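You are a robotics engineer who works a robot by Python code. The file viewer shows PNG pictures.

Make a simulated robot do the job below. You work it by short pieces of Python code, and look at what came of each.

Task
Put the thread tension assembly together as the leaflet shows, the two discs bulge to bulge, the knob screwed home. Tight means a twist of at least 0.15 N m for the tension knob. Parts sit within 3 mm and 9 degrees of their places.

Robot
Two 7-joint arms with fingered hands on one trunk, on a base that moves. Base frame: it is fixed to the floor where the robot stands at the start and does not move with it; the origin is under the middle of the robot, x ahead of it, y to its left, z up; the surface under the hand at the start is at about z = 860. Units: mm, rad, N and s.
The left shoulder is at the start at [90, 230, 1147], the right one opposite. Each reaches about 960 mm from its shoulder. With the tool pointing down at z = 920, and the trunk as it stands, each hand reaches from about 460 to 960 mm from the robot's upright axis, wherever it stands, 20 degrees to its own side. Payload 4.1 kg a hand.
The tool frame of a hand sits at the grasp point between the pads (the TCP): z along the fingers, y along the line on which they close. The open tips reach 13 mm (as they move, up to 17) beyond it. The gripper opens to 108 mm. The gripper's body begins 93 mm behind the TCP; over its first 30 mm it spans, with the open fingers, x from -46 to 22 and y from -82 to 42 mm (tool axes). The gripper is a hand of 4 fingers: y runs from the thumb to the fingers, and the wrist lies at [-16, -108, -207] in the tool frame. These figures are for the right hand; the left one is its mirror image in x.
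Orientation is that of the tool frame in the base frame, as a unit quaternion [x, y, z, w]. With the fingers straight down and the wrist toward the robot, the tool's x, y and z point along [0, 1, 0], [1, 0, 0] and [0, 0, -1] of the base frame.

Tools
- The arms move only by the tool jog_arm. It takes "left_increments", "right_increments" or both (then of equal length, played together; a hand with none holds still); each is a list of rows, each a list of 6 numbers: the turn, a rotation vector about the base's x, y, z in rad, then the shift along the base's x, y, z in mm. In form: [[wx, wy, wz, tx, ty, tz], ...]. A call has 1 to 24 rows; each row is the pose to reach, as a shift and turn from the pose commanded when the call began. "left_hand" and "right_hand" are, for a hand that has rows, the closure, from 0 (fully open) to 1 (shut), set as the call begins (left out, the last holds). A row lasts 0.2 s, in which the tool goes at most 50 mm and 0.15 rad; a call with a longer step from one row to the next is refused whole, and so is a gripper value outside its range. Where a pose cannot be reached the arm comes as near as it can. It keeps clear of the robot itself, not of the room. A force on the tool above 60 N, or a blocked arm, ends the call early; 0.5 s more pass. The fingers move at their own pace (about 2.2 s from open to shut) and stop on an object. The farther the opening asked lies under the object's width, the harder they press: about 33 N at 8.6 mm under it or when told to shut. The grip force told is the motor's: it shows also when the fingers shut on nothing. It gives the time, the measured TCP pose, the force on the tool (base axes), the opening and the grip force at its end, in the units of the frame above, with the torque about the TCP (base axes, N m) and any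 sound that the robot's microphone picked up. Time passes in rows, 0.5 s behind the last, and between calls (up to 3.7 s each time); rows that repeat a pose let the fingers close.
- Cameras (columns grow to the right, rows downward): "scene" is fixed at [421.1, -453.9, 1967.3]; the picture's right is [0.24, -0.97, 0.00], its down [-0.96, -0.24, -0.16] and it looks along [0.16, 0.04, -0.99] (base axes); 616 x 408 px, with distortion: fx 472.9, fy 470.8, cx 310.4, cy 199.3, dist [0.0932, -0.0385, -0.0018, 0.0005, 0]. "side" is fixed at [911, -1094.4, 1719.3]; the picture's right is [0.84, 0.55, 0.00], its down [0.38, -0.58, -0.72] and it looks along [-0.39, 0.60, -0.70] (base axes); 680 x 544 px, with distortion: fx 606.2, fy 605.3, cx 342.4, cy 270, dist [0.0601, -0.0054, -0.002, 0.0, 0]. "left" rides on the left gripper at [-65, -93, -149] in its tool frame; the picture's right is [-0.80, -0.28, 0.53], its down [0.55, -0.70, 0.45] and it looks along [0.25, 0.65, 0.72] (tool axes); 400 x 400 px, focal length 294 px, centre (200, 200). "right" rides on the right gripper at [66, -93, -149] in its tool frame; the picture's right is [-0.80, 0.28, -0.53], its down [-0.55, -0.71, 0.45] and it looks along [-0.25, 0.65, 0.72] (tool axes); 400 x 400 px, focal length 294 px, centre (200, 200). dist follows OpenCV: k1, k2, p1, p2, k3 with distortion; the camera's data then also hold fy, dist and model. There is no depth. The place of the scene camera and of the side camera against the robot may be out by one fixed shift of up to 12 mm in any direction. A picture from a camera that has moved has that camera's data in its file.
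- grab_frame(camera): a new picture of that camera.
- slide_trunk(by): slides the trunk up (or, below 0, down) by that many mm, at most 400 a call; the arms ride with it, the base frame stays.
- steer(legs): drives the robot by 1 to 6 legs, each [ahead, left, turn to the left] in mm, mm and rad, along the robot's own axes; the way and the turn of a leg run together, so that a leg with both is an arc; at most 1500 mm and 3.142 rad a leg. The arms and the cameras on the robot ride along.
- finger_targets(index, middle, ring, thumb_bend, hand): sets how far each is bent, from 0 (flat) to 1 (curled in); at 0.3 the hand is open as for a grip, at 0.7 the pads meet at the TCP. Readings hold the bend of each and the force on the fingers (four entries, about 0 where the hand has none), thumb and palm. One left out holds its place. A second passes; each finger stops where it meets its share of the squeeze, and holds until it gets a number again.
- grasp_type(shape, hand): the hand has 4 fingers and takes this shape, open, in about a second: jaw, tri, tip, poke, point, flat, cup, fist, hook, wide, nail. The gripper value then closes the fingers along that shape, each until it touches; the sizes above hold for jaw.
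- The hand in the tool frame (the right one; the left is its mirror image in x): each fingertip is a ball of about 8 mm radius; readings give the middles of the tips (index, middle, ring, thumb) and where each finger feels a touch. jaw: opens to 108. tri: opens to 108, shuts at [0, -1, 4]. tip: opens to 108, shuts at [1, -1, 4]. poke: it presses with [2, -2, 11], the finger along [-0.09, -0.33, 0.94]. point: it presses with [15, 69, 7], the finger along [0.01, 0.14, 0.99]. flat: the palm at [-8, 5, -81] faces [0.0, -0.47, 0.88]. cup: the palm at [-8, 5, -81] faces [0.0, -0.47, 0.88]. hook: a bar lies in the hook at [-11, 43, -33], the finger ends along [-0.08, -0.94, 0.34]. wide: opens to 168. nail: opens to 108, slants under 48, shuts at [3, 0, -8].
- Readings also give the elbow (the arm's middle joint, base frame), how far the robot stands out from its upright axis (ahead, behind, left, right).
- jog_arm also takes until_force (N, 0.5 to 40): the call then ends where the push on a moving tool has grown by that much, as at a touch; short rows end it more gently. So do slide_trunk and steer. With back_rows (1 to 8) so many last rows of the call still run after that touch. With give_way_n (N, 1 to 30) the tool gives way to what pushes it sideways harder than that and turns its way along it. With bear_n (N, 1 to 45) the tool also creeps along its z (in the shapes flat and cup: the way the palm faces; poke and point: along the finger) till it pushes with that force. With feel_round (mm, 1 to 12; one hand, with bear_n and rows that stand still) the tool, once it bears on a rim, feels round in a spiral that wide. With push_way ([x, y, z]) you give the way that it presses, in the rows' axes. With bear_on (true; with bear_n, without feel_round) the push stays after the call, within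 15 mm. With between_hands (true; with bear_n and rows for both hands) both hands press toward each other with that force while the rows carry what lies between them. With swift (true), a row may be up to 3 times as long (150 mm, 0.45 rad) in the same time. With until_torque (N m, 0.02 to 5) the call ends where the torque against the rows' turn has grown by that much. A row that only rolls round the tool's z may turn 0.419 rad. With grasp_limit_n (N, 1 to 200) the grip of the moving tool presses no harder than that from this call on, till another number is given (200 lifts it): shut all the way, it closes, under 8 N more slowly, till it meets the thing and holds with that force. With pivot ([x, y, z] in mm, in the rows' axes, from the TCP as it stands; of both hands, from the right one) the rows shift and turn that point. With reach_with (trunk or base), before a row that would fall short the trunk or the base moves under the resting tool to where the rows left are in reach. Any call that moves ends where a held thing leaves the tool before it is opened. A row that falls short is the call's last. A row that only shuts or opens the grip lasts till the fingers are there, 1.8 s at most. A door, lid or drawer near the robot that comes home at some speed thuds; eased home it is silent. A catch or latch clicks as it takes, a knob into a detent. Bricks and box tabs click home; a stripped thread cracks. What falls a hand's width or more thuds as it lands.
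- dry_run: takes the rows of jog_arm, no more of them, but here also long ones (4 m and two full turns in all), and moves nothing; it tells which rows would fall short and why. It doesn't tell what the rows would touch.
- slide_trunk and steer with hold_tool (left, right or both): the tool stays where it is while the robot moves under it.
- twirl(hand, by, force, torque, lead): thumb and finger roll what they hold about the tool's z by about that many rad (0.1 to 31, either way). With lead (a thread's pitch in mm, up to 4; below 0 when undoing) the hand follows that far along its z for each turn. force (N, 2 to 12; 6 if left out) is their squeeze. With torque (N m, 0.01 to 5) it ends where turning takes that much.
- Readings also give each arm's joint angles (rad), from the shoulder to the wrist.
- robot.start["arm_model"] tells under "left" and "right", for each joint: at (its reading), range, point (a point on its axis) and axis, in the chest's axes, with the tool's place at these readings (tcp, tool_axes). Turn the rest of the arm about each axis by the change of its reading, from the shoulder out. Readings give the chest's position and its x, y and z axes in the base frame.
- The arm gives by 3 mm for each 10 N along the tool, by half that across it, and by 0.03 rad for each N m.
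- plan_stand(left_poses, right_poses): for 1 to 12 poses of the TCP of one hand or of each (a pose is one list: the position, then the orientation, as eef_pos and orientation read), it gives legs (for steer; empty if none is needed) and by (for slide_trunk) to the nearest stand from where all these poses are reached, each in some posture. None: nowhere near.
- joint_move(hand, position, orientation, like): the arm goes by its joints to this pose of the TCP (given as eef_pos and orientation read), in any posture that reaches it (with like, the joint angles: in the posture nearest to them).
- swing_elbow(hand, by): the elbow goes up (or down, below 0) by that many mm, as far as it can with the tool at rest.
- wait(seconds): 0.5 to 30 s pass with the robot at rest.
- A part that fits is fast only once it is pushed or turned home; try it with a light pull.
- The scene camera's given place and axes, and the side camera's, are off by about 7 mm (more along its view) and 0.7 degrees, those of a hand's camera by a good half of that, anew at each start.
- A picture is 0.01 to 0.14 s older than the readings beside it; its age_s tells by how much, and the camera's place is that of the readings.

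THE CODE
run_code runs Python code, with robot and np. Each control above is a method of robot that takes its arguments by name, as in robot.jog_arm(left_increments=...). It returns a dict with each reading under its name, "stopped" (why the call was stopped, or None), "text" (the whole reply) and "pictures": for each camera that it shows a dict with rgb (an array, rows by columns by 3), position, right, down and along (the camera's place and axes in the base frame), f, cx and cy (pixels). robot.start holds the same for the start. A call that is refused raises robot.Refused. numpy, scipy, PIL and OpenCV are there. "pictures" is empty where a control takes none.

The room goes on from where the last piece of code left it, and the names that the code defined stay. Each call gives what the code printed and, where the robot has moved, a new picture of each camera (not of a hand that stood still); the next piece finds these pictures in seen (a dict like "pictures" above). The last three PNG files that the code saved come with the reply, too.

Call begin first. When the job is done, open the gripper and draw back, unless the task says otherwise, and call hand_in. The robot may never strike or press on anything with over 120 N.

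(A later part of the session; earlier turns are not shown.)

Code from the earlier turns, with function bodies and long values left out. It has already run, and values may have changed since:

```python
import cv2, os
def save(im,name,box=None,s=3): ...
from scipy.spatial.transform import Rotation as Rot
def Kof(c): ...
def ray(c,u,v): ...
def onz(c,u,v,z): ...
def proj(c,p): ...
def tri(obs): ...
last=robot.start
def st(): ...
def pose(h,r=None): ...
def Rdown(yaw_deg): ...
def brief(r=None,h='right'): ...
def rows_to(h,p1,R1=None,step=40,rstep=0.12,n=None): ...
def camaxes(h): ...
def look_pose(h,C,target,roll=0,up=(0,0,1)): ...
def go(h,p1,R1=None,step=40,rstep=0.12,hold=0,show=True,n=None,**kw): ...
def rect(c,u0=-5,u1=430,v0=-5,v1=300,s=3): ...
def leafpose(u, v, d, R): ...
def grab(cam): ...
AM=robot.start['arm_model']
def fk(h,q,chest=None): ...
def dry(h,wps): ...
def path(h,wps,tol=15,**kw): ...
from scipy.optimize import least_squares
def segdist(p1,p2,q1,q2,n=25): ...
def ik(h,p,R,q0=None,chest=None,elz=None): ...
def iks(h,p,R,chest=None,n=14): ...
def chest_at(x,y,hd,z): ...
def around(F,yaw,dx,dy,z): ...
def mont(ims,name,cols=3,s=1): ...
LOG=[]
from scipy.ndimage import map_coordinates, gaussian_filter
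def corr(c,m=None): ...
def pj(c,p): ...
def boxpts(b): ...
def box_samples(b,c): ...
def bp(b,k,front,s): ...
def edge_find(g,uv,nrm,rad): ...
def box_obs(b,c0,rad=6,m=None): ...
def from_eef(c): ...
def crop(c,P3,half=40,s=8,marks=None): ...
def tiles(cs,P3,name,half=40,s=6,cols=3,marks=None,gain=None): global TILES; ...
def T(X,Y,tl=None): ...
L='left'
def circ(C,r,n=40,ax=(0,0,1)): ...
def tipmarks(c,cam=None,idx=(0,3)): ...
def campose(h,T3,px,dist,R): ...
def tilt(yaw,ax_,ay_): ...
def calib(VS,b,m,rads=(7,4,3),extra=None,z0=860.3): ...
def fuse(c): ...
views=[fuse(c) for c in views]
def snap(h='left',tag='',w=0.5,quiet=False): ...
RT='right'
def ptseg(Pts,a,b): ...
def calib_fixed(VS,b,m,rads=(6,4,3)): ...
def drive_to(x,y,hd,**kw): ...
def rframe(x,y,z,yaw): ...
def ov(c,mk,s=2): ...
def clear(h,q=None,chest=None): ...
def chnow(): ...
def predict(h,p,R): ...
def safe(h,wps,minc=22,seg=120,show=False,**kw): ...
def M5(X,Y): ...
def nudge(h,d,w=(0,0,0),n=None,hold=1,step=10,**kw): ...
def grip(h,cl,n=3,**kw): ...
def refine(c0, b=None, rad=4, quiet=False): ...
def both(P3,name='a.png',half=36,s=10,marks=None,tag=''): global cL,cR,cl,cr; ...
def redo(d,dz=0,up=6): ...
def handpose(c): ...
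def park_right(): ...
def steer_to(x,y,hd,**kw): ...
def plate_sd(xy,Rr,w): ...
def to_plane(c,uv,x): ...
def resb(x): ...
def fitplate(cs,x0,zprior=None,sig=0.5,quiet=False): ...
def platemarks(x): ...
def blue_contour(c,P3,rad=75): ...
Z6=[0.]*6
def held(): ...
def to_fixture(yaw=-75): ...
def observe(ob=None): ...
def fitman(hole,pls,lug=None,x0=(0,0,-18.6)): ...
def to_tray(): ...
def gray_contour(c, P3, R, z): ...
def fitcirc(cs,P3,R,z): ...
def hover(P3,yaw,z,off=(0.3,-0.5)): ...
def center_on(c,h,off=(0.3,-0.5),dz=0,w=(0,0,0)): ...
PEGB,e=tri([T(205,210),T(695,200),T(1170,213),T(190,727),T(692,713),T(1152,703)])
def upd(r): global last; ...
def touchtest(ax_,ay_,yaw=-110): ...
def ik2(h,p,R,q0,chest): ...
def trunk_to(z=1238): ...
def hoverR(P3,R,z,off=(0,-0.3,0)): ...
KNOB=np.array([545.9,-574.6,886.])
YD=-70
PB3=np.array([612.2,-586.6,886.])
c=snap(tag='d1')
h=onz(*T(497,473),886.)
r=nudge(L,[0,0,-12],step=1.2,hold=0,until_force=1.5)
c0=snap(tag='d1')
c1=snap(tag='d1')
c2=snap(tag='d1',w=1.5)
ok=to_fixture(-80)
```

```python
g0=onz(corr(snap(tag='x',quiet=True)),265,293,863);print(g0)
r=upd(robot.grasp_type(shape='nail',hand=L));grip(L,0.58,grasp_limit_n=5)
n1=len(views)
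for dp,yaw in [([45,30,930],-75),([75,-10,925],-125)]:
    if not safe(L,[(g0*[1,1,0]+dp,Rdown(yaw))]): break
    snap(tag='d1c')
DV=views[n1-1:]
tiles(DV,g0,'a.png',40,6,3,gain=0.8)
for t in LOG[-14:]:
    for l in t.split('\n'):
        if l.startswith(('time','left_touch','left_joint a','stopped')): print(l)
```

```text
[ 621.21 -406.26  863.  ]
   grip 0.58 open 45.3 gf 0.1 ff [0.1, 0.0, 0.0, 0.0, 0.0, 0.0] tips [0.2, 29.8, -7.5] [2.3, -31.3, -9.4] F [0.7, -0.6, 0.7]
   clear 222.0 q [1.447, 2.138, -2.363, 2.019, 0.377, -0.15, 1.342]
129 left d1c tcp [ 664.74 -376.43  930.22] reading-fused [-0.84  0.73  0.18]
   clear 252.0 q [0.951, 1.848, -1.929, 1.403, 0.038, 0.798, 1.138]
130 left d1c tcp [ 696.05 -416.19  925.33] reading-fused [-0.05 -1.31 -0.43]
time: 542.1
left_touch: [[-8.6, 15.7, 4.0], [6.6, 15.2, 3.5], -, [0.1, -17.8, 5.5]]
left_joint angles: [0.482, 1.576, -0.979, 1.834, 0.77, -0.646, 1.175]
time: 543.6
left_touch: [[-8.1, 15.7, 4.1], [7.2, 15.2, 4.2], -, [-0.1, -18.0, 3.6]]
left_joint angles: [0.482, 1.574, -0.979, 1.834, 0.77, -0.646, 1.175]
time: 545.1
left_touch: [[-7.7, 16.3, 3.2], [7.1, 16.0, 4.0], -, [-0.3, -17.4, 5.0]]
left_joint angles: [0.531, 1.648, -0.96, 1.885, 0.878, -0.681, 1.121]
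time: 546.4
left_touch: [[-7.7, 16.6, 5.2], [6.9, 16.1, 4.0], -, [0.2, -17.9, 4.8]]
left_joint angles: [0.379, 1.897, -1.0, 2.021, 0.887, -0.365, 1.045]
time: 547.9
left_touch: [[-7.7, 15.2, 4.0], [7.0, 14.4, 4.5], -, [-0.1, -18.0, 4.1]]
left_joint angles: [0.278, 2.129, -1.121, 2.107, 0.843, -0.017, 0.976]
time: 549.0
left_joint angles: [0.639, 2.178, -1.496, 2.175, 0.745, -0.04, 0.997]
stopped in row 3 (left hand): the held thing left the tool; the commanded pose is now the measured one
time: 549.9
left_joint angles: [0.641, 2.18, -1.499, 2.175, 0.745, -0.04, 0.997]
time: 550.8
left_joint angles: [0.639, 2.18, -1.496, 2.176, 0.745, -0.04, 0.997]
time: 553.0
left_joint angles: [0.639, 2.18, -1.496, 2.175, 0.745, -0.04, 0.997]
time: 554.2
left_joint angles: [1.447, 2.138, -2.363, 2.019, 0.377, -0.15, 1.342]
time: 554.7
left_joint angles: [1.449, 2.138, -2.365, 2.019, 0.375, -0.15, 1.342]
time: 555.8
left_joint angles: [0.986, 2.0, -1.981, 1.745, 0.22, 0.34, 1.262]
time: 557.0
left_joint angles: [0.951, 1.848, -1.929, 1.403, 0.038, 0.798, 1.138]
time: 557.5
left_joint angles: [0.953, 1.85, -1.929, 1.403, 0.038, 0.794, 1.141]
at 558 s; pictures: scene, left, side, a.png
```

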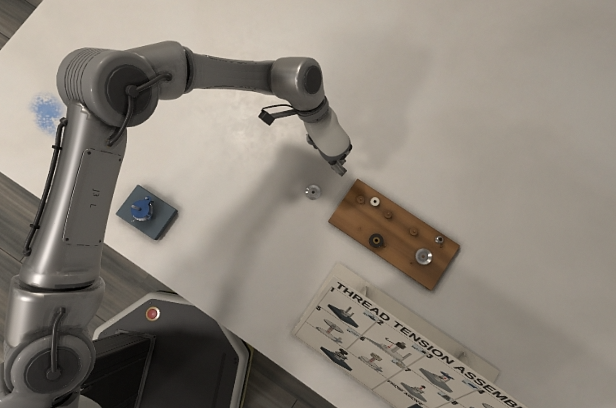

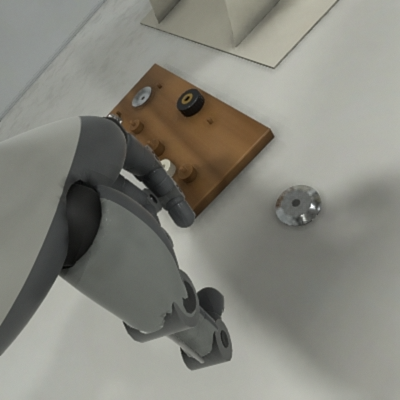

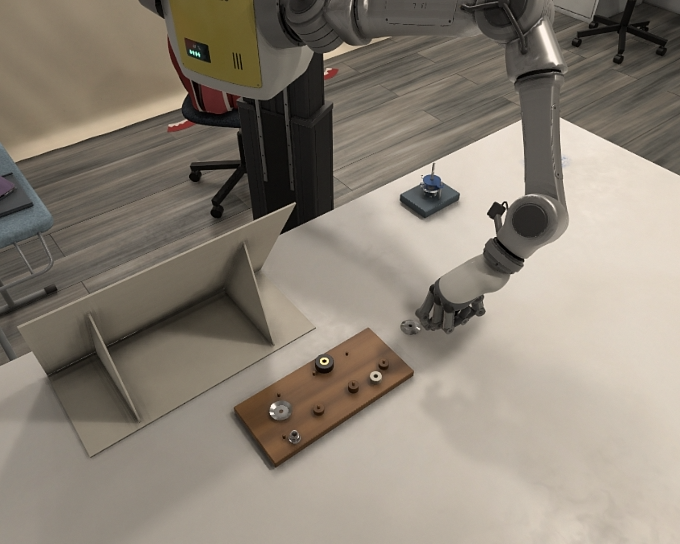

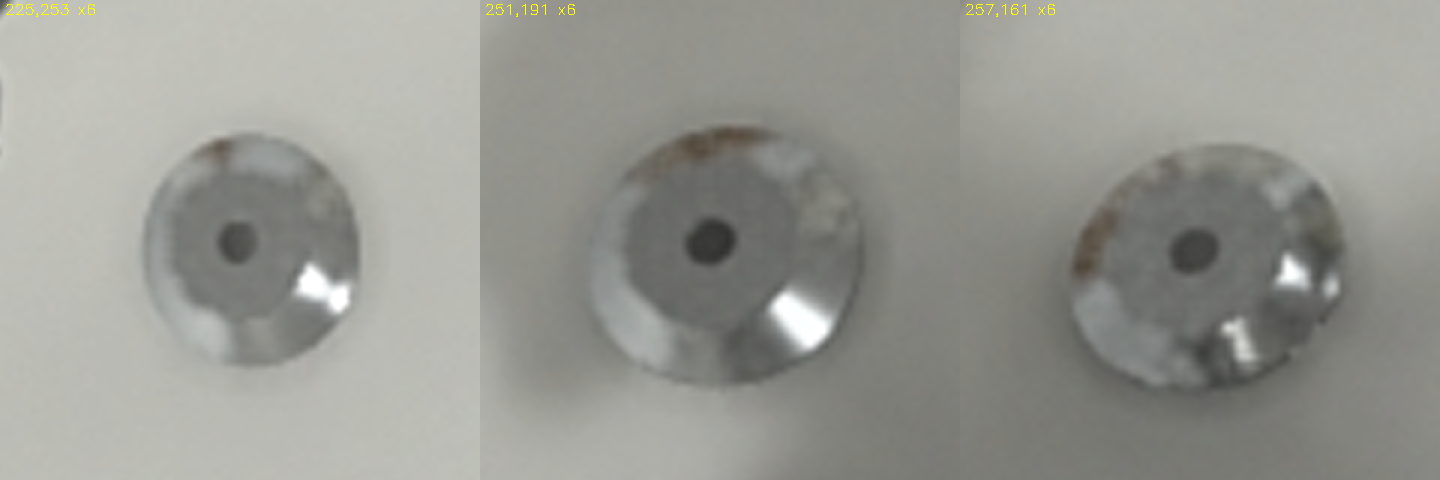

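```python
D1,e=tri([T(237,242),T(711,241),T(1194,251)]);print('d1',D1,e,[onz(*T(*a),864.6) for a in [(237,242),(711,241),(1194,251)]])
safe(L,[([665,-376,1040],Rdown(-75)),([640,-400,1060],Rdown(-55))])
p,R=pose(RT);go(RT,p+[0,0,60],None,show=False)
upd(robot.slide_trunk(by=-110));print(last['chest position'],last['right_eef_pos'],last['right_elbow'],last['left_eef_pos'])
RN=tilt(-66,-0.5,-7)
for w in [hoverR(D1,RN,930),hoverR(D1,RN,895),hoverR(PEGB,RN,915),([615,-480,925],RN),([610,-400,925],RN),([600,-330,925],RN)]:
    if not safe(L,[w]): break
    print('      elbow',last['left_elbow'],'chest z',last['chest position'][2])
```

```text
d1 [ 622.46 -407.33  861.85] [0.2, 0.3, 0.1] [array([ 621.56, -406.15,  864.6 ]), array([ 622.04, -406.32,  864.6 ]), array([ 623.47, -405.84,  864.6 ])]
   clear 174.0 q [0.084, 2.442, -1.061, 2.11, -0.084, -0.084, 2.524]
[-9.8, -51.6, 1129.8] [-229.7, -632.0, 1254.9] [-527.0, -351.1, 1307.6] [640.6, -396.4, 951.7]
   clear 171.0 q [0.469, 2.271, -1.344, 2.047, -0.255, 0.031, 2.44]
      elbow [547.2, -35.2, 1345.3] chest z 1129.1
   clear 177.0 q [0.52, 2.194, -1.422, 2.025, -0.262, -0.007, 2.41]
      elbow [562.5, -40.6, 1321.0] chest z 1129.1
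   clear 77.0 q [-0.796, 2.339, -0.059, 1.688, 0.131, 0.049, 2.435]
      elbow [540.1, -203.8, 1331.6] chest z 1129.1
   clear 113.0 q [-0.11, 2.217, -0.731, 1.95, -0.009, -0.012, 2.36]
      elbow [553.2, -105.3, 1338.8] chest z 1129.6
   clear 173.0 q [0.529, 2.281, -1.412, 2.115, -0.131, -0.014, 2.299]
      elbow [545.5, -29.2, 1346.4] chest z 1130.3
   clear 224.0 q [0.833, 2.414, -1.785, 2.211, -0.216, 0.014, 2.203]
      elbow [519.7, 39.1, 1344.3] chest z 1130.3
at 573 s; pictures: scene, right, left, side
```

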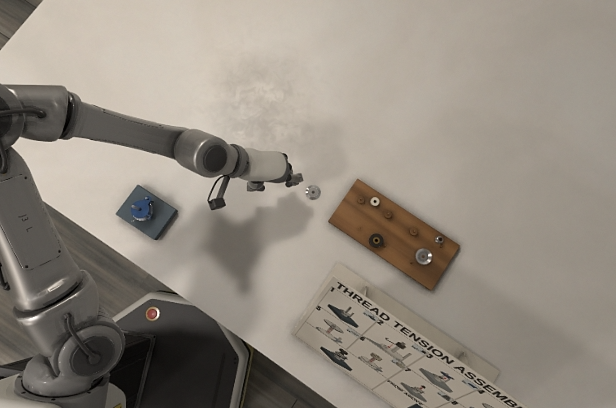

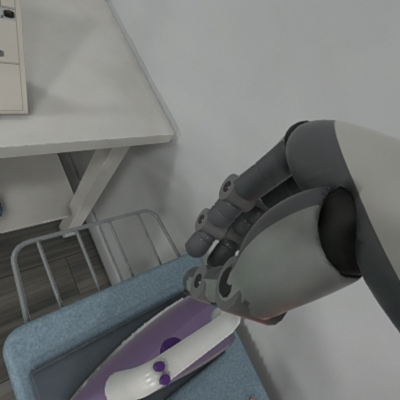

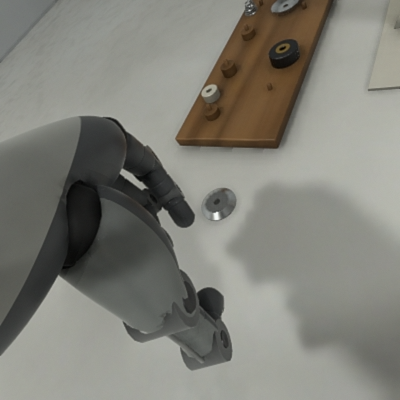

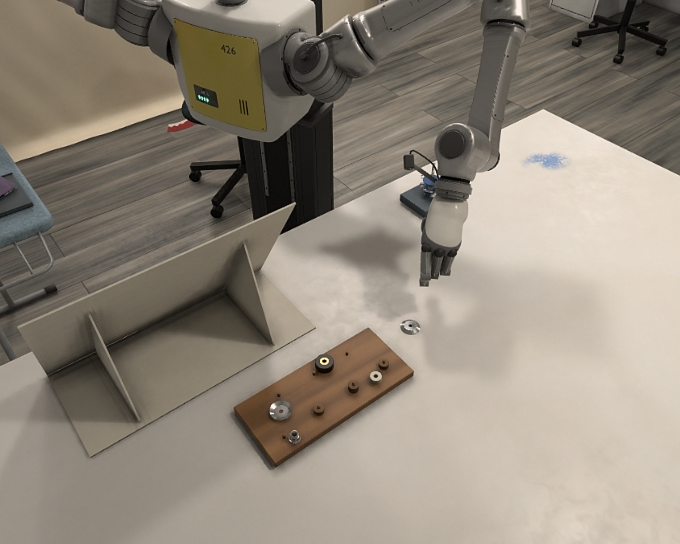

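```python
safe(L,[([615,-400,1000],RN)])
q,e=ik2(L,np.array([615,-400,1000.]),RN,[1.0,1.9,-1.0,2.3,0.8,-1.0,1.2],chnow());print(q,e,fk(L,q)[2][3],clear(L,q))
r=upd(robot.joint_move(hand=L,position=[615,-400,1000],orientation=list(RN.as_quat()),like=list(q)));print(r['left_joint angles'],r['left_elbow'])
for w in [hoverR(D1,RN,930),hoverR(D1,RN,895),hoverR(PEGB,RN,915),([615,-480,925],RN),([610,-400,925],RN),([600,-330,925],RN)]:
    if not safe(L,[w],step=15): break
    print('      elbow',last['left_elbow'],'chest z',last['chest position'][2])
```

```text
clear 169.0 q [0.41, 2.44, -1.225, 2.068, -0.134, 0.182, 2.414]
[ 1.02  2.35 -1.41  2.31  1.42 -0.49  0.84] 0.015868152589445482 [ 538.09   31.72 1323.06] [328. 217. 209. 170. 174.]
[0.841, 2.365, -1.391, 1.939, -0.843, 0.421, 3.026] [524.7, 21.7, 1330.0]
   clear 172.0 q [0.578, 2.269, -1.368, 1.963, -0.618, 0.161, 2.801]
      elbow [543.2, -26.7, 1329.6] chest z 1118.3
   clear 178.0 q [0.555, 2.21, -1.405, 1.963, -0.627, 0.079, 2.779]
      elbow [557.3, -38.6, 1312.3] chest z 1118.3
   clear 79.0 q [-0.789, 2.316, -0.03, 1.614, -0.215, 0.124, 2.759]
      elbow [544.3, -200.2, 1316.5] chest z 1118.7
   clear 115.0 q [-0.03, 2.229, -0.78, 1.89, -0.339, 0.08, 2.695]
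      elbow [551.7, -99.2, 1332.3] chest z 1117.7
   clear 174.0 q [0.511, 2.297, -1.368, 2.056, -0.368, 0.07, 2.555]
      elbow [538.6, -29.2, 1340.5] chest z 1117.7
   clear 222.0 q [0.805, 2.424, -1.723, 2.176, -0.41, 0.07, 2.431]
      elbow [515.7, 35.2, 1338.7] chest z 1119.8
at 589 s; pictures: scene, left, side
```

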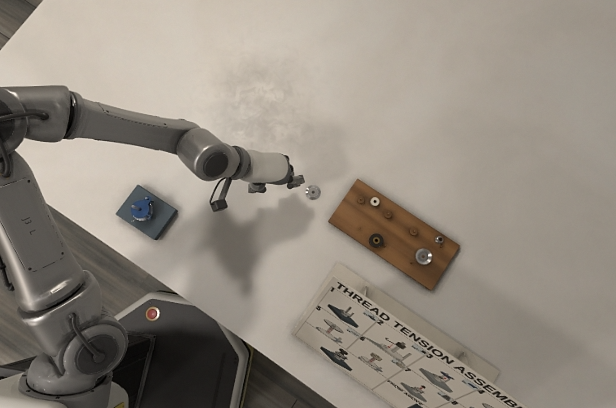

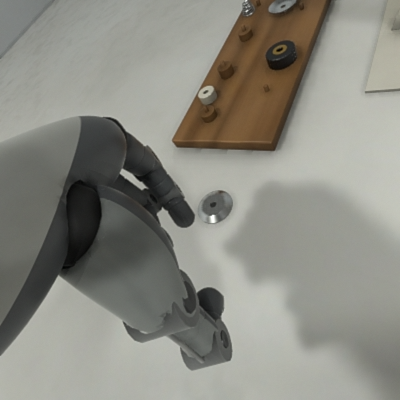

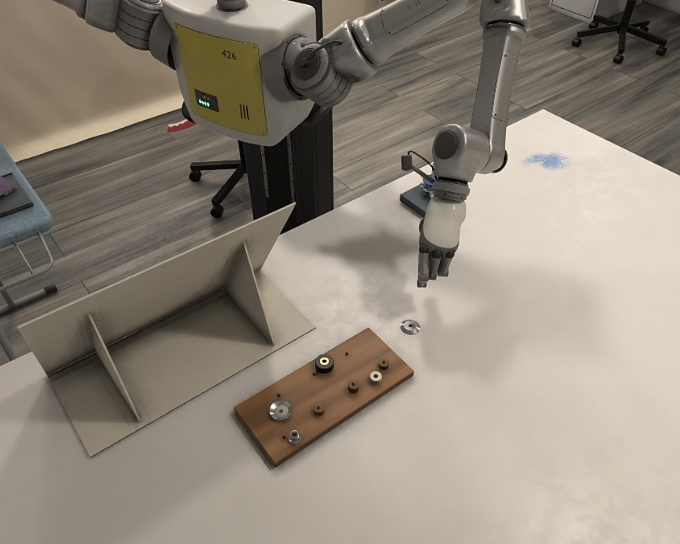

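```python
safe(L,[([615,-400,960],RN)])
r=upd(robot.swing_elbow(hand=L,by=-220));print(r['left_joint angles'],r['left_elbow'],r['left_eef_pos'],clear(L))
for w in [hoverR(D1,RN,895),hoverR(PEGB,RN,915),([615,-480,925],RN),([600,-330,925],RN)]:
    if not safe(L,[w],step=15): break
    print('      elbow',last['left_elbow'],'chest z',last['chest position'][2])
```

```text
clear 171.0 q [0.461, 2.367, -1.288, 2.053, -0.298, 0.136, 2.534]
   >> left hand out of reach, approached as far as the arm can: row 1
[0.391, 2.395, -1.255, 2.168, 0.276, 0.031, 1.979] [511.9, -32.2, 1373.7] [615.3, -400.8, 959.9] [330. 283. 220. 184. 172.]
   clear 177.0 q [0.571, 2.218, -1.447, 2.124, 0.211, -0.08, 1.929]
      elbow [556.9, -34.3, 1314.6] chest z 1118.6
   clear 79.0 q [-0.749, 2.356, -0.058, 1.791, 0.773, -0.042, 1.82]
      elbow [531.6, -205.3, 1328.5] chest z 1119.8
   clear 115.0 q [0.024, 2.229, -0.799, 2.077, 0.599, -0.12, 1.765]
      elbow [551.9, -96.5, 1335.6] chest z 1118.0
   clear 222.0 q [0.791, 2.44, -1.716, 2.304, 0.271, -0.056, 1.749]
      elbow [509.3, 39.0, 1344.1] chest z 1118.8
at 602 s; pictures: scene, left, side
```

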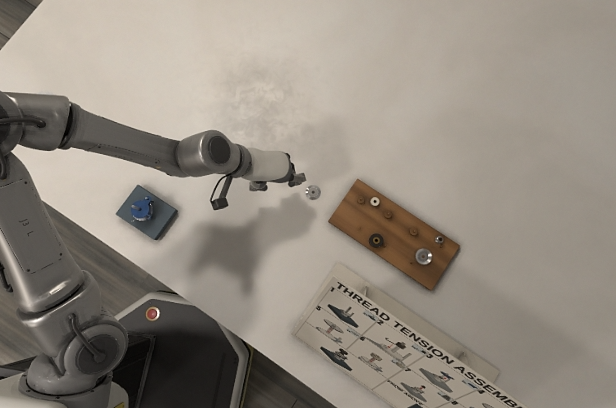

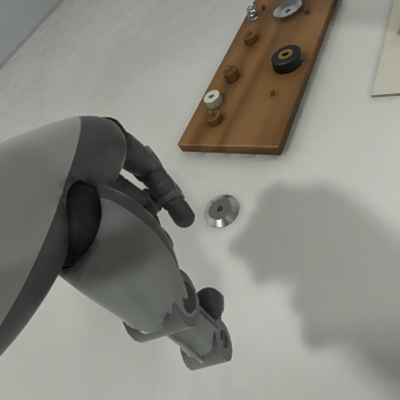

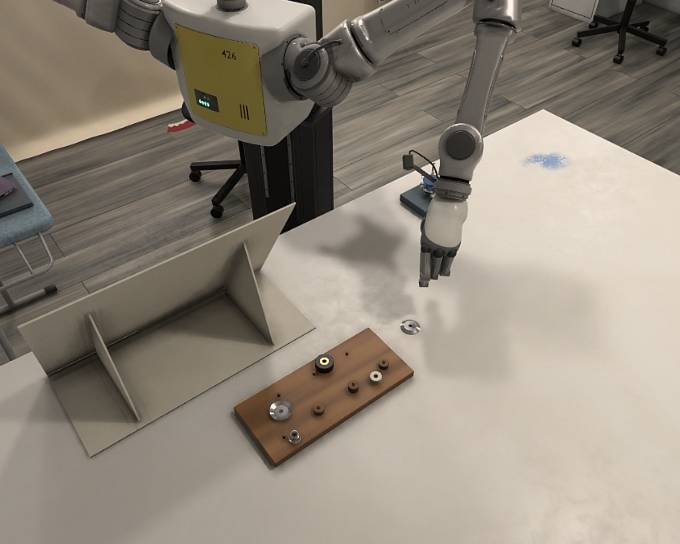

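```python
def ik3(h,p,R,q0,elz,chest=None):
    rg=np.array(AM[h]['range']);q0=np.clip(np.array(q0,float),rg[:,0]+.05,rg[:,1]-.05)
    def f(q):
        t,Rt,pts,_=fk(h,q,chest)
        return np.concatenate([t-p,200*Rot.from_matrix(Rt@R.as_matrix().T).as_rotvec(),[0.2*(pts[3][2]-elz)],0.3*(q-q0)])
    s=least_squares(f,q0,bounds=(rg[:,0]+.04,rg[:,1]-.04),max_nfev=80)
    return s.x,np.linalg.norm(s.fun[:6])
for P3 in ([615,-400,1000.],[622,-406,862.],[612,-586,885.],[600,-330,950.]):
    for elz in (1100,1180):
        q,e=ik3(L,np.array(P3),RN,[0.5,1.6,-0.6,2.0,1.2,-1.0,0.8],elz);print(P3,q,round(e,1),fk(L,q)[2][3].round(),clear(L,q).min())
```

```text
[615, -400, 1000.0] [-0.76  1.36  0.96  2.24  1.33 -1.23  0.72] 0.0 [ 595.   45. 1100.] 170.0
[615, -400, 1000.0] [-1.11  1.46  1.13  2.23  1.37 -1.01  0.77] 0.3 [ 588.   59. 1171.] 170.0
[622, -406, 862.0] [ 2.11  2.39 -2.53  2.21  1.   -0.7   0.82] 6.1 [ 575.   47. 1143.] 186.0
[622, -406, 862.0] [ 1.94  2.3  -2.48  2.21  0.9  -0.58  0.97] 0.0 [ 581.   32. 1180.] 182.0
[612, -586, 885.0] [ 0.18  1.53 -0.31  1.89  1.06 -0.92  0.94] 0.0 [ 619. -126. 1100.] 83.0
[612, -586, 885.0] [ 0.58  1.73 -0.92  1.91  1.08 -0.67  1.11] 0.0 [ 615. -138. 1180.] 92.0
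[600, -330, 950.0] [ 1.79  2.53 -2.01  2.4   1.3  -0.87  0.68] 12.0 [ 538.  108. 1181.] 207.0
[600, -330, 950.0] [ 1.64  2.53 -1.95  2.42  1.29 -0.75  0.71] 5.1 [ 529.  113. 1209.] 209.0
at 602 s; pictures: none, as the robot has not moved
```

```python
safe(L,[([615,-400,1000],Rdown(-80))])
upd(robot.slide_trunk(by=70))
steer_to(-25,-55,-58,hold_tool='left')
p=np.array([615,-400,1060.])
q,e=ik3(L,p,RN,[1.2,1.3,-1.2,1.9,1.4,-0.9,0.5],1230);print(q,e)
r=upd(robot.joint_move(hand=L,position=list(p),orientation=list(RN.as_quat()),like=list(q)));print(r['left_joint angles'],r['left_elbow'],r['chest position'],r['right_eef_pos'],clear(RT))
for w in [hoverR(D1,RN,895),hoverR(PEGB,RN,915),([615,-480,925],RN),([600,-330,925],RN),hoverR(D1,RN,885)]:
    if not safe(L,[w],step=20): break
    print('      elbow',last['left_elbow'],'chest z',last['chest position'][2])
c=snap(tag='d1');tiles([c],D1,'a.png',70,6,1,[circ(D1*[1,1,0]+[0,0,860.5],18),D1*[1,1,0]+[0,0,864.6]]+tipmarks(c))
```

```text
clear 163.0 q [0.298, 2.484, -1.15, 2.098, 0.199, 0.23, 1.861]
base [-28.4, -58.9, -1.007] None left tcp [615.8, -398.4, 1067.3] [-0.712, 2.555, 0.199, 1.728, -0.051, 0.314, 2.274]
[ 0.99  1.49 -0.86  2.08  1.3  -1.02  0.82] 0.0004594068425177511
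[0.974, 1.508, -0.846, 2.087, 1.309, -1.016, 0.82] [600.1, 63.6, 1230.3] [-19.9, -59.6, 1186.6] [54.4, -676.1, 1326.1] [524. 525. 518. 341. 491.]
   clear 178.0 q [0.717, 1.344, -0.956, 1.993, 0.937, -0.813, 0.895]
      elbow [602.1, 54.2, 1147.3] chest z 1190.0
   clear 59.0 q [1.051, 0.929, -1.042, 1.532, 1.007, -0.951, 0.784]
      elbow [581.8, -125.7, 1119.2] chest z 1187.5
   clear 113.0 q [0.895, 1.201, -0.984, 1.859, 1.009, -0.918, 0.862]
      elbow [604.1, -16.1, 1139.5] chest z 1186.3
   clear 222.0 q [0.59, 1.593, -0.906, 2.22, 0.92, -0.719, 1.002]
      elbow [588.2, 123.4, 1209.0] chest z 1188.7
   clear 179.0 q [0.714, 1.326, -0.96, 1.97, 0.939, -0.803, 0.883]
      elbow [598.2, 50.7, 1138.7] chest z 1189.8
131 left d1 tcp [ 622.42 -409.8   885.14] reading-fused [-0.42  0.5  -0.04]
at 625 s; pictures: scene, right, left, side, a.png
```

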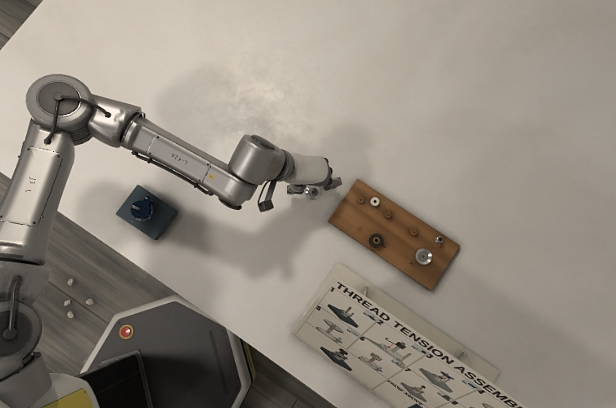

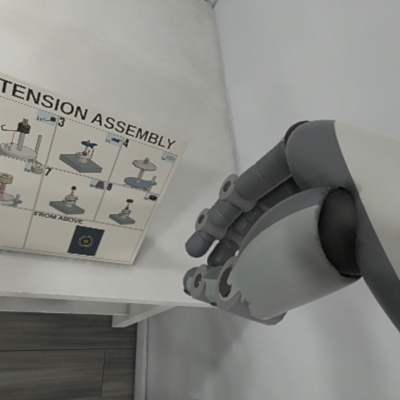

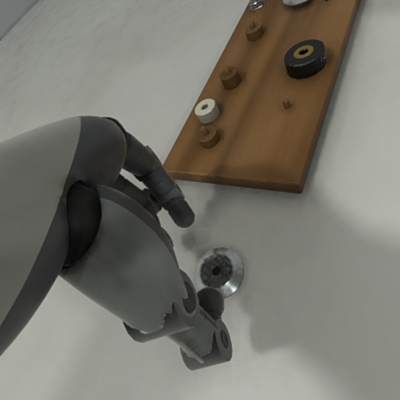

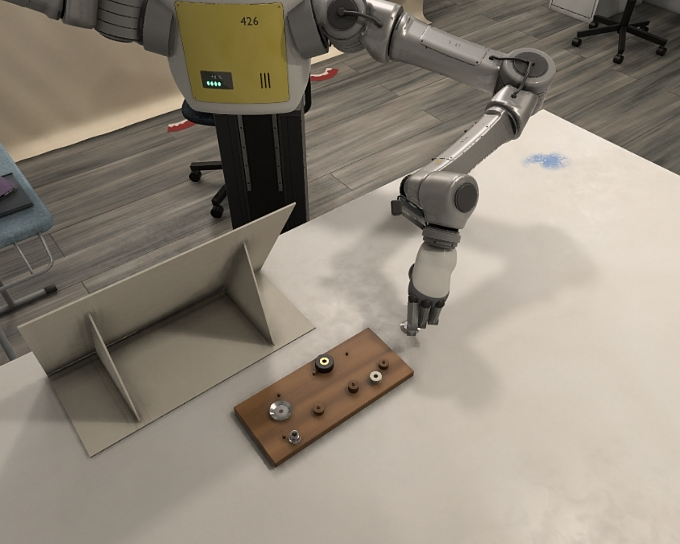

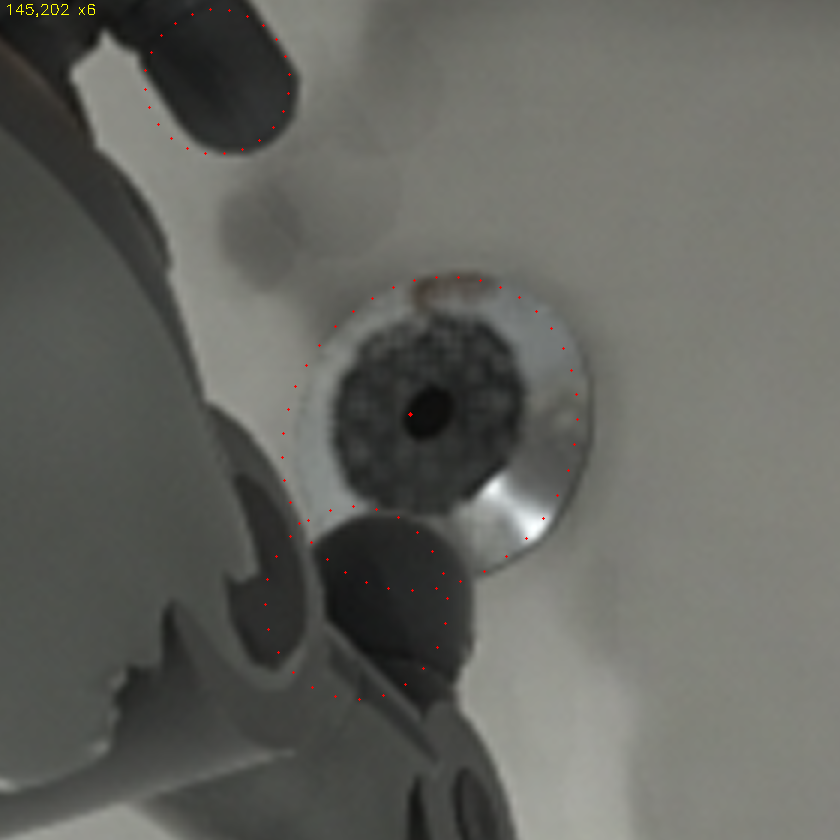

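```python
def nail_pick(c,h,zsurf,limit=6,off=(0,-0.3,0)):
    d=(h-c['R'].apply(off)-c['tcp'])*[1,1,0];print('   shift',d)
    nudge(L,d+[0,0,zsurf+12-c['tcp'][2]],step=4,until_force=2.5)
    nudge(L,[0,0,-16],step=1.5,hold=0,until_force=2);brief(h=L)
    upd(robot.jog_arm(left_increments=[Z6]*5,bear_n=4));print(last['left_finger forces'],last.get('left_touch'))
    c0=snap(tag='pick',quiet=True)
    upd(robot.jog_arm(left_increments=[Z6]*9,bear_n=4,left_hand=1.0,grasp_limit_n=limit));print(last['left_finger forces'],last.get('left_touch'),last['left_fingertips'])
    c1=snap(tag='pick')
    nudge(L,[0,0,9],step=3);c2=snap(tag='pick',w=1.0);held();print(last['left_fingertips'])
    tiles([c0,c1,c2],np.array([c['tcp'] for c in (c0,c1,c2)]),'a.png',50,5,3)
    return c0,c1,c2
h=onz(*T(428,412),864.6);print(h)
c0,c1,c2=nail_pick(c,0.7*h+0.3*np.array([622,-406.2,864.6]),860.5)
```

```text
[ 620.3 -407.4  864.6]
   shift [-1.49  2.48 -0.  ]
t=628.5 stop=stopped in row 10 (left hand): the force on the tool changed by as much as was asked; the commanded pose now lies on the row's line, as far along as the tool got p=[ 620.6 -408.6  861. ] yaw=-66.2 z=[-0.111, -0.056, -0.992] F=[-0.4, -0.9, 0.3] T=[0.0, 0.01, 0.02] open=46.1 gf=0.1 ff=[0.1, 0.1, 0.0, 0.1, 0.3, 0.1] elbow=[598.9, 49.6, 1128.9]
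[1.8, 0.1, 0.0, 0.0, 2.2, 0.1] [[-3.5, 28.2, 0.5], None, None, [6.6, -25.9, -0.5]]
[8.2, 0.0, 0.1, 0.0, 5.9, 0.1] [[-1.2, 18.1, 0.5], None, None, [-0.1, -18.5, -0.8]] [[-1.6, 20.3, -7.7], [9.4, -3.9, -62.4], [27.5, -7.4, -69.7], [-0.4, -23.5, -9.4]]
133 left pick tcp [ 621.66 -408.77  860.14] reading-fused [-1.26 -0.03  0.36]
134 left pick tcp [ 621.46 -407.34  867.37] reading-fused [-0.56 -0.16 -0.97]
   held? [2.2, 0.1, 0.1, 0.0, 2.2, 0.0] [[1.7, 17.0, 0.9], None, None, [0.4, -18.4, -0.4]]
[[-0.9, 20.8, -7.3], [9.1, -2.9, -58.0], [26.5, -6.9, -66.5], [0.3, -22.2, -8.5]]
at 635 s; pictures: scene, left, side, a.png
```

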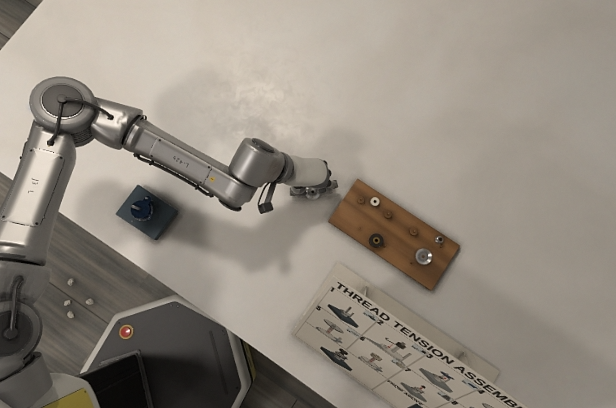

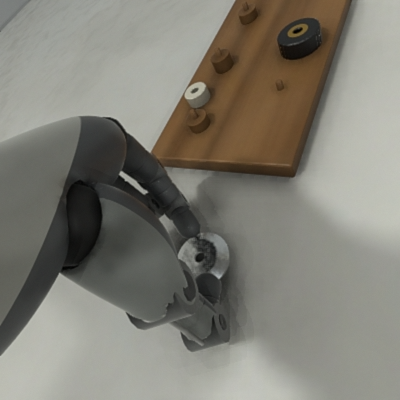

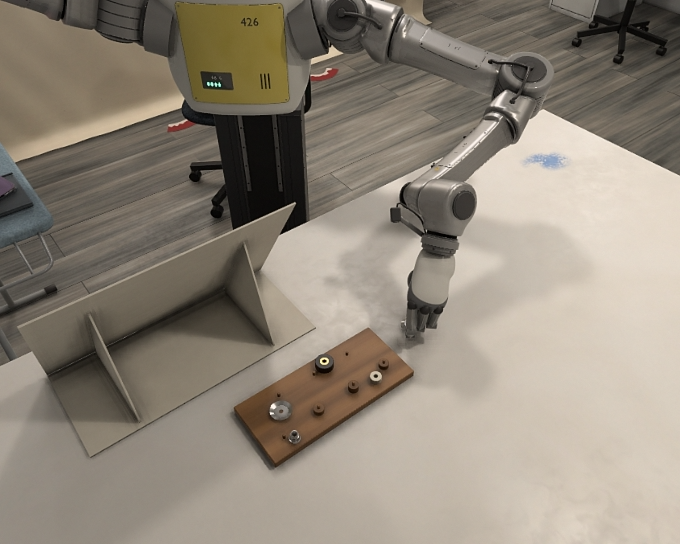

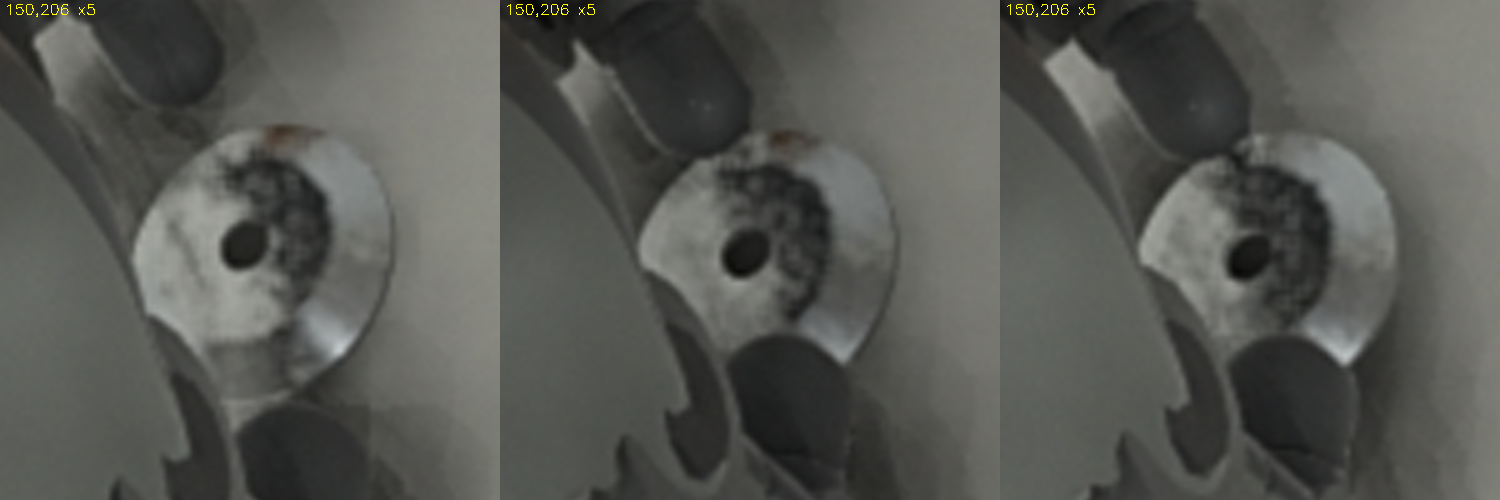

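```python
def hole_px(c,guess,rad=9,dark=True):
    # centroid of the dark hole near a guessed pixel
    g=gaussian_filter(c['rgb'].astype(float).mean(2),0.6);yy,xx=np.mgrid[0:400,0:400]
    m_=np.hypot(xx-guess[0],yy-guess[1])<rad;v=g[m_];th=(v.min()*0.6+np.median(v)*0.4)
    w=np.clip(th-g,0,th-v.min()*1.0-2)*m_;return np.array([(w*xx).sum(),(w*yy).sum()])/w.sum()
uv=T(1247,257)[1:];offD=onz(corr(c2),*uv,c2['tcp'][2]+3.0)-c2['tcp'];print(offD)
nudge(L,[0,0,898-c2['tcp'][2]],step=4);held()
c=snap(tag='d1',quiet=True)
d=(PEGB+[-0.4,-1.0,0]-offD-c['tcp'])*[1,1,0]
nudge(L,d/2,step=6);held();nudge(L,d/2,step=6);held()
c=snap(tag='d1');print('hole rel peg',c['tcp']+offD-PEGB)
nudge(L,[0,0,892.3-c['tcp'][2]],step=1,hold=0,until_force=1.5);held()
c=snap(tag='d1');print('hole rel peg',c['tcp']+offD-PEGB)
tiles([c],c['tcp'],'a.png',35,10,1,[c['tcp']+offD,PEGB],gain=0.7)
```

```text
[-1.07  2.11  3.  ]
   held? [2.3, 0.1, 0.0, 0.0, 2.2, 0.1] [[1.9, 16.7, 0.6], None, None, [-0.9, -17.2, -0.2]]
   held? [2.4, 0.0, 0.0, 0.0, 2.2, 0.1] [[1.8, 17.0, 0.6], None, None, [-0.6, -18.5, 0.0]]
   held? [2.3, 0.1, 0.1, 0.0, 2.3, 0.1] [[1.8, 16.4, -0.6], None, None, [-0.5, -18.1, 0.3]]
136 left d1 tcp [ 611.31 -590.6   897.4 ] reading-fused [ 0.39 -0.2  -0.3 ]
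hole rel peg [-2.1  -2.31  9.73]
   held? [2.3, 0.1, 0.1, 0.0, 2.2, 0.0] [[2.8, 17.2, 0.8], None, None, [-0.6, -17.8, 0.0]]
137 left d1 tcp [ 612.27 -590.98  891.84] reading-fused [ 0.23  0.18 -0.14]
hole rel peg [-1.14 -2.68  4.17]
at 648 s; pictures: scene, left, side, a.png
```

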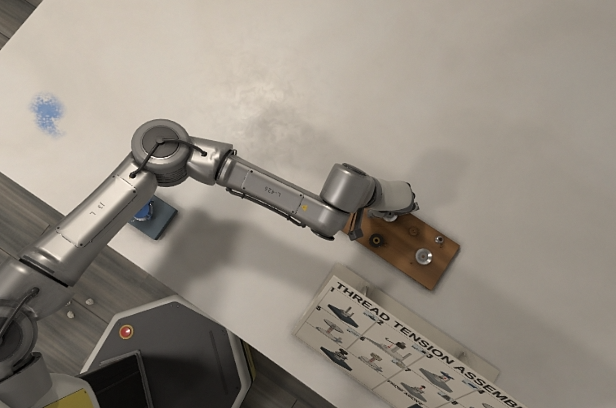

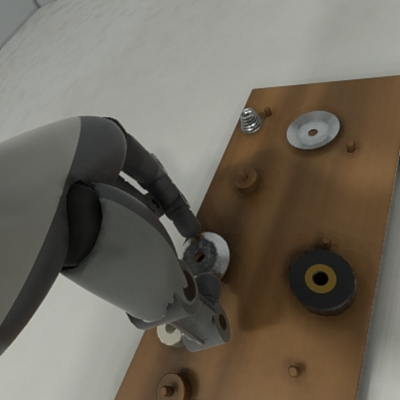

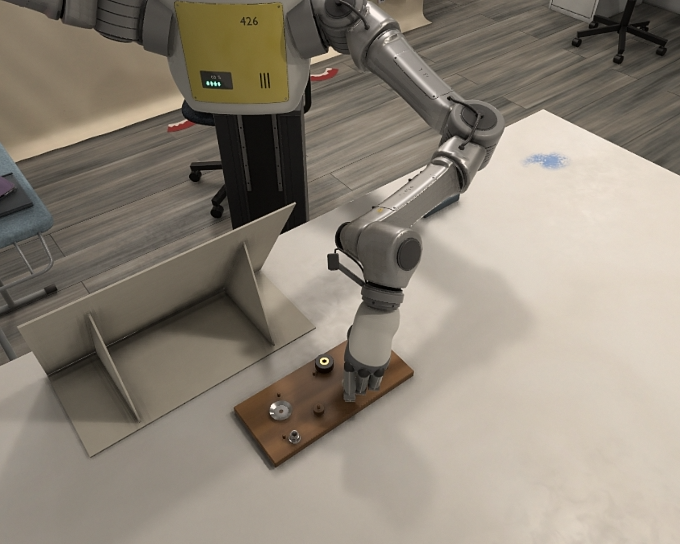

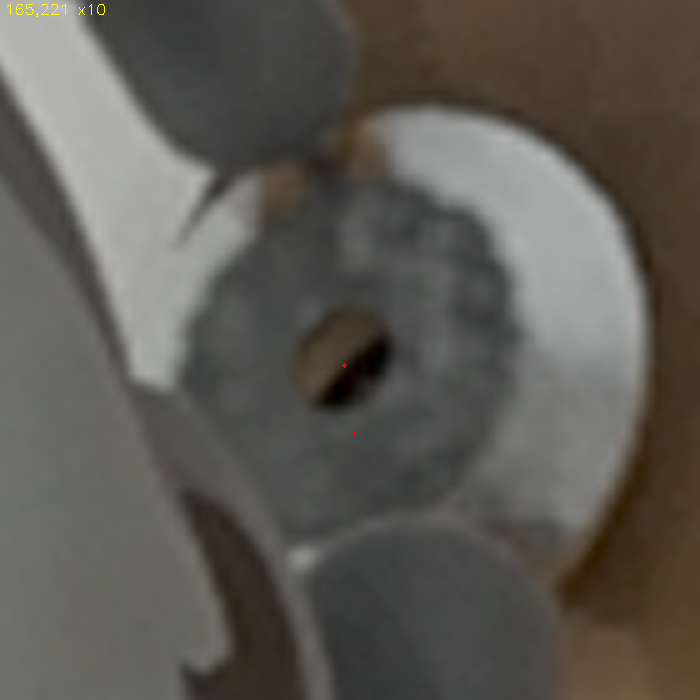

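```python
def brass_px(c,P3,rad=22):
    uv=proj(corr(c),P3);im=c['rgb'].astype(float);g=gaussian_filter((im[...,0]-im[...,2]),0.7);yy,xx=np.mgrid[0:400,0:400]
    m_=(np.hypot(xx-uv[0],yy-uv[1])<rad)
    mask=((cv2.resize(g*m_,None,fx=4,fy=4,interpolation=cv2.INTER_CUBIC))>25).astype(np.uint8)
    cs,_=cv2.findContours(mask,cv2.RETR_EXTERNAL,cv2.CHAIN_APPROX_NONE);k=max(cs,key=cv2.contourArea)
    (x,y),_,_=cv2.fitEllipse(k);return np.array([(x+.5)/4-.5,(y+.5)/4-.5])
def landmark_err(c): return (onz(corr(c),*brass_px(c,KNOB,19),886.)-KNOB)*[1,1,0]
for i,hp in [(122,(165+35.2-.5,221+35.5-.5)),(123,(165+35.2-.5,221+35.5-.5)),(137,(165+34.2-.5,221+35.8-.5))]:
    v=views[i];e=landmark_err(v);hh=onz(corr(v),*hp,v['tcp'][2]+3)-e;print(i,e,hh-PEGB)
    if i==123: good=hh
d=(good-hh)*[1,1,0];print(d)
nudge(L,d,hold=0)
c=snap(tag='d1');hh=onz(corr(c),*hp,c['tcp'][2]+3)-landmark_err(c);print(hh-good)
tiles([c],c['tcp'],'a.png',35,10,1,[PEGB],gain=0.7)
```

```text
122 [-0.48 -0.81  0.  ] [-0.42  1.08  4.11]
123 [-0.53 -0.32  0.  ] [-0.53 -0.82 -4.74]
137 [-0.64 -0.23  0.  ] [-0.25 -2.92  4.17]
[-0.28  2.1  -0.  ]
138 left d1 tcp [ 612.05 -588.54  891.89] reading-fused [-0.25  0.24 -0.09]
[ 0.46 -0.34  8.96]
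at 649 s; pictures: scene, side, a.png
```

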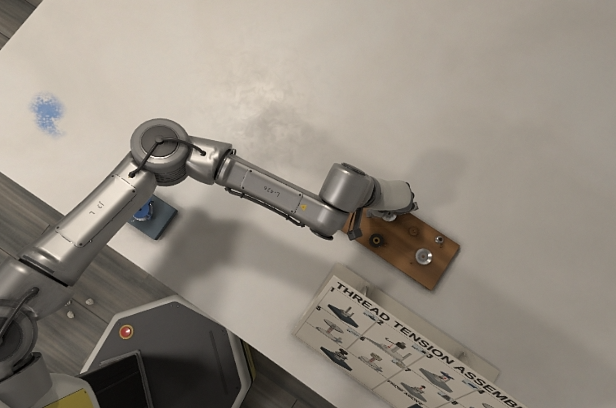

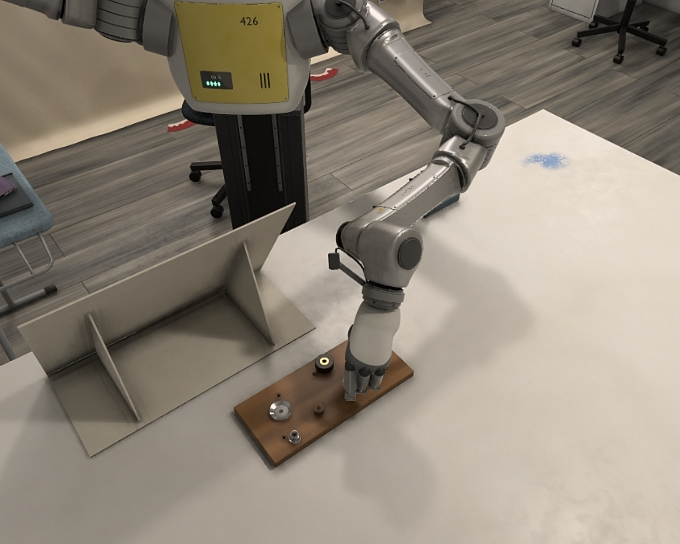

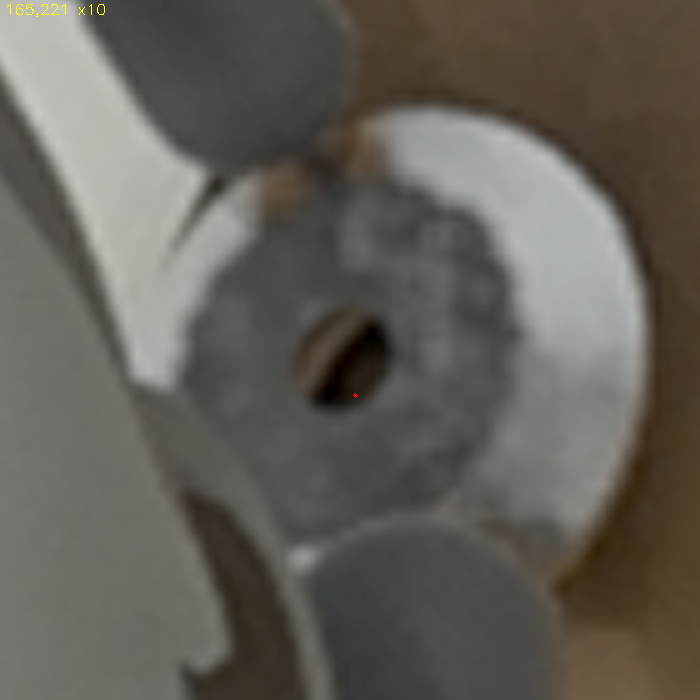

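```python
nudge(L,[-0.2,0.2,0],hold=0)
r=nudge(L,[0,0,-12],step=0.8,hold=0,until_force=1.2);brief(h=L);held()
zs=snap(tag='d1')['tcp'][2]
def gap():
    t=np.array(last['left_fingertips']);return round(float(np.linalg.norm(t[0]-t[3])),1)
print('gap',gap())
if zs<884.5:
    grip(L,0.64,n=3)
    nudge(L,[0,0,-1.8],hold=1);c0=snap(tag='d1')
    grip(L,1.0,n=6,grasp_limit_n=5);print(last.get('left_touch'),'gap',gap())
    c1=snap(tag='d1');print(last['left_mean force'])
    nudge(L,[0,0,3.5],step=1);held();print('gap',gap(),last['left_fingertips'])
    c2=snap(tag='d1')
    tiles([c0,c1,c2],np.array([c['tcp'] for c in (c0,c1,c2)]),'a.png',42,6,3,gain=0.7)
```

```text
t=652.5 stop=stopped in row 14 (left hand): the force on the tool changed by as much as was asked; the commanded pose now lies on the row's line, as far along as the tool got p=[ 611.9 -587.9  884.4] yaw=-66.3 z=[-0.109, -0.053, -0.993] F=[-0.1, -0.1, 1.0] T=[-0.01, -0.01, -0.02] open=26.3 gf=2.9 ff=[2.5, 0.1, 0.0, 0.0, 2.4, 0.0] elbow=[575.0, -128.5, 1101.8]
   held? [2.5, 0.1, 0.0, 0.0, 2.4, 0.0] [[1.9, 17.4, -0.2], None, None, [1.2, -18.0, -0.2]]
139 left d1 tcp [ 611.05 -586.82  883.78] reading-fused [-0.35  0.42 -0.48]
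gap 43.2
   grip 0.64 open 38.1 gf 0.0 ff [0.0, 0.0, 0.1, 0.1, 0.0, 0.1] tips [-1.0, 27.0, -7.2] [0.5, -28.0, -9.2] F [-0.9, -0.8, -0.2]
140 left d1 tcp [ 611.33 -589.2   881.76] reading-fused [ 0.17 -0.4  -0.06]
   grip 1.0 open 26.5 gf 5.0 ff [6.9, 0.0, 0.0, 0.1, 4.9, 0.0] tips [-1.7, 19.7, -6.7] [0.0, -23.3, -9.2] F [0.7, 0.5, 2.2]
[[-0.5, 16.8, -1.1], None, None, [2.4, -18.8, -0.5]] gap 43.1
141 left d1 tcp [ 610.75 -587.89  882.25] reading-fused [-0.15  0.39 -0.55]
[-0.42, 0.45, 3.2]
   held? [5.6, 0.1, 0.0, 0.0, 2.9, 0.0] [[1.5, 17.1, -0.9], None, None, [3.3, -16.9, -0.9]]
gap 43.9 [[-1.1, 20.7, -6.8], [9.6, -3.8, -59.4], [27.2, -6.0, -66.7], [0.0, -23.1, -8.8]]
142 left d1 tcp [ 611.39 -587.68  884.85] reading-fused [ 0.11  0.28 -0.35]
at 660 s; pictures: scene, left, side, a.png
```

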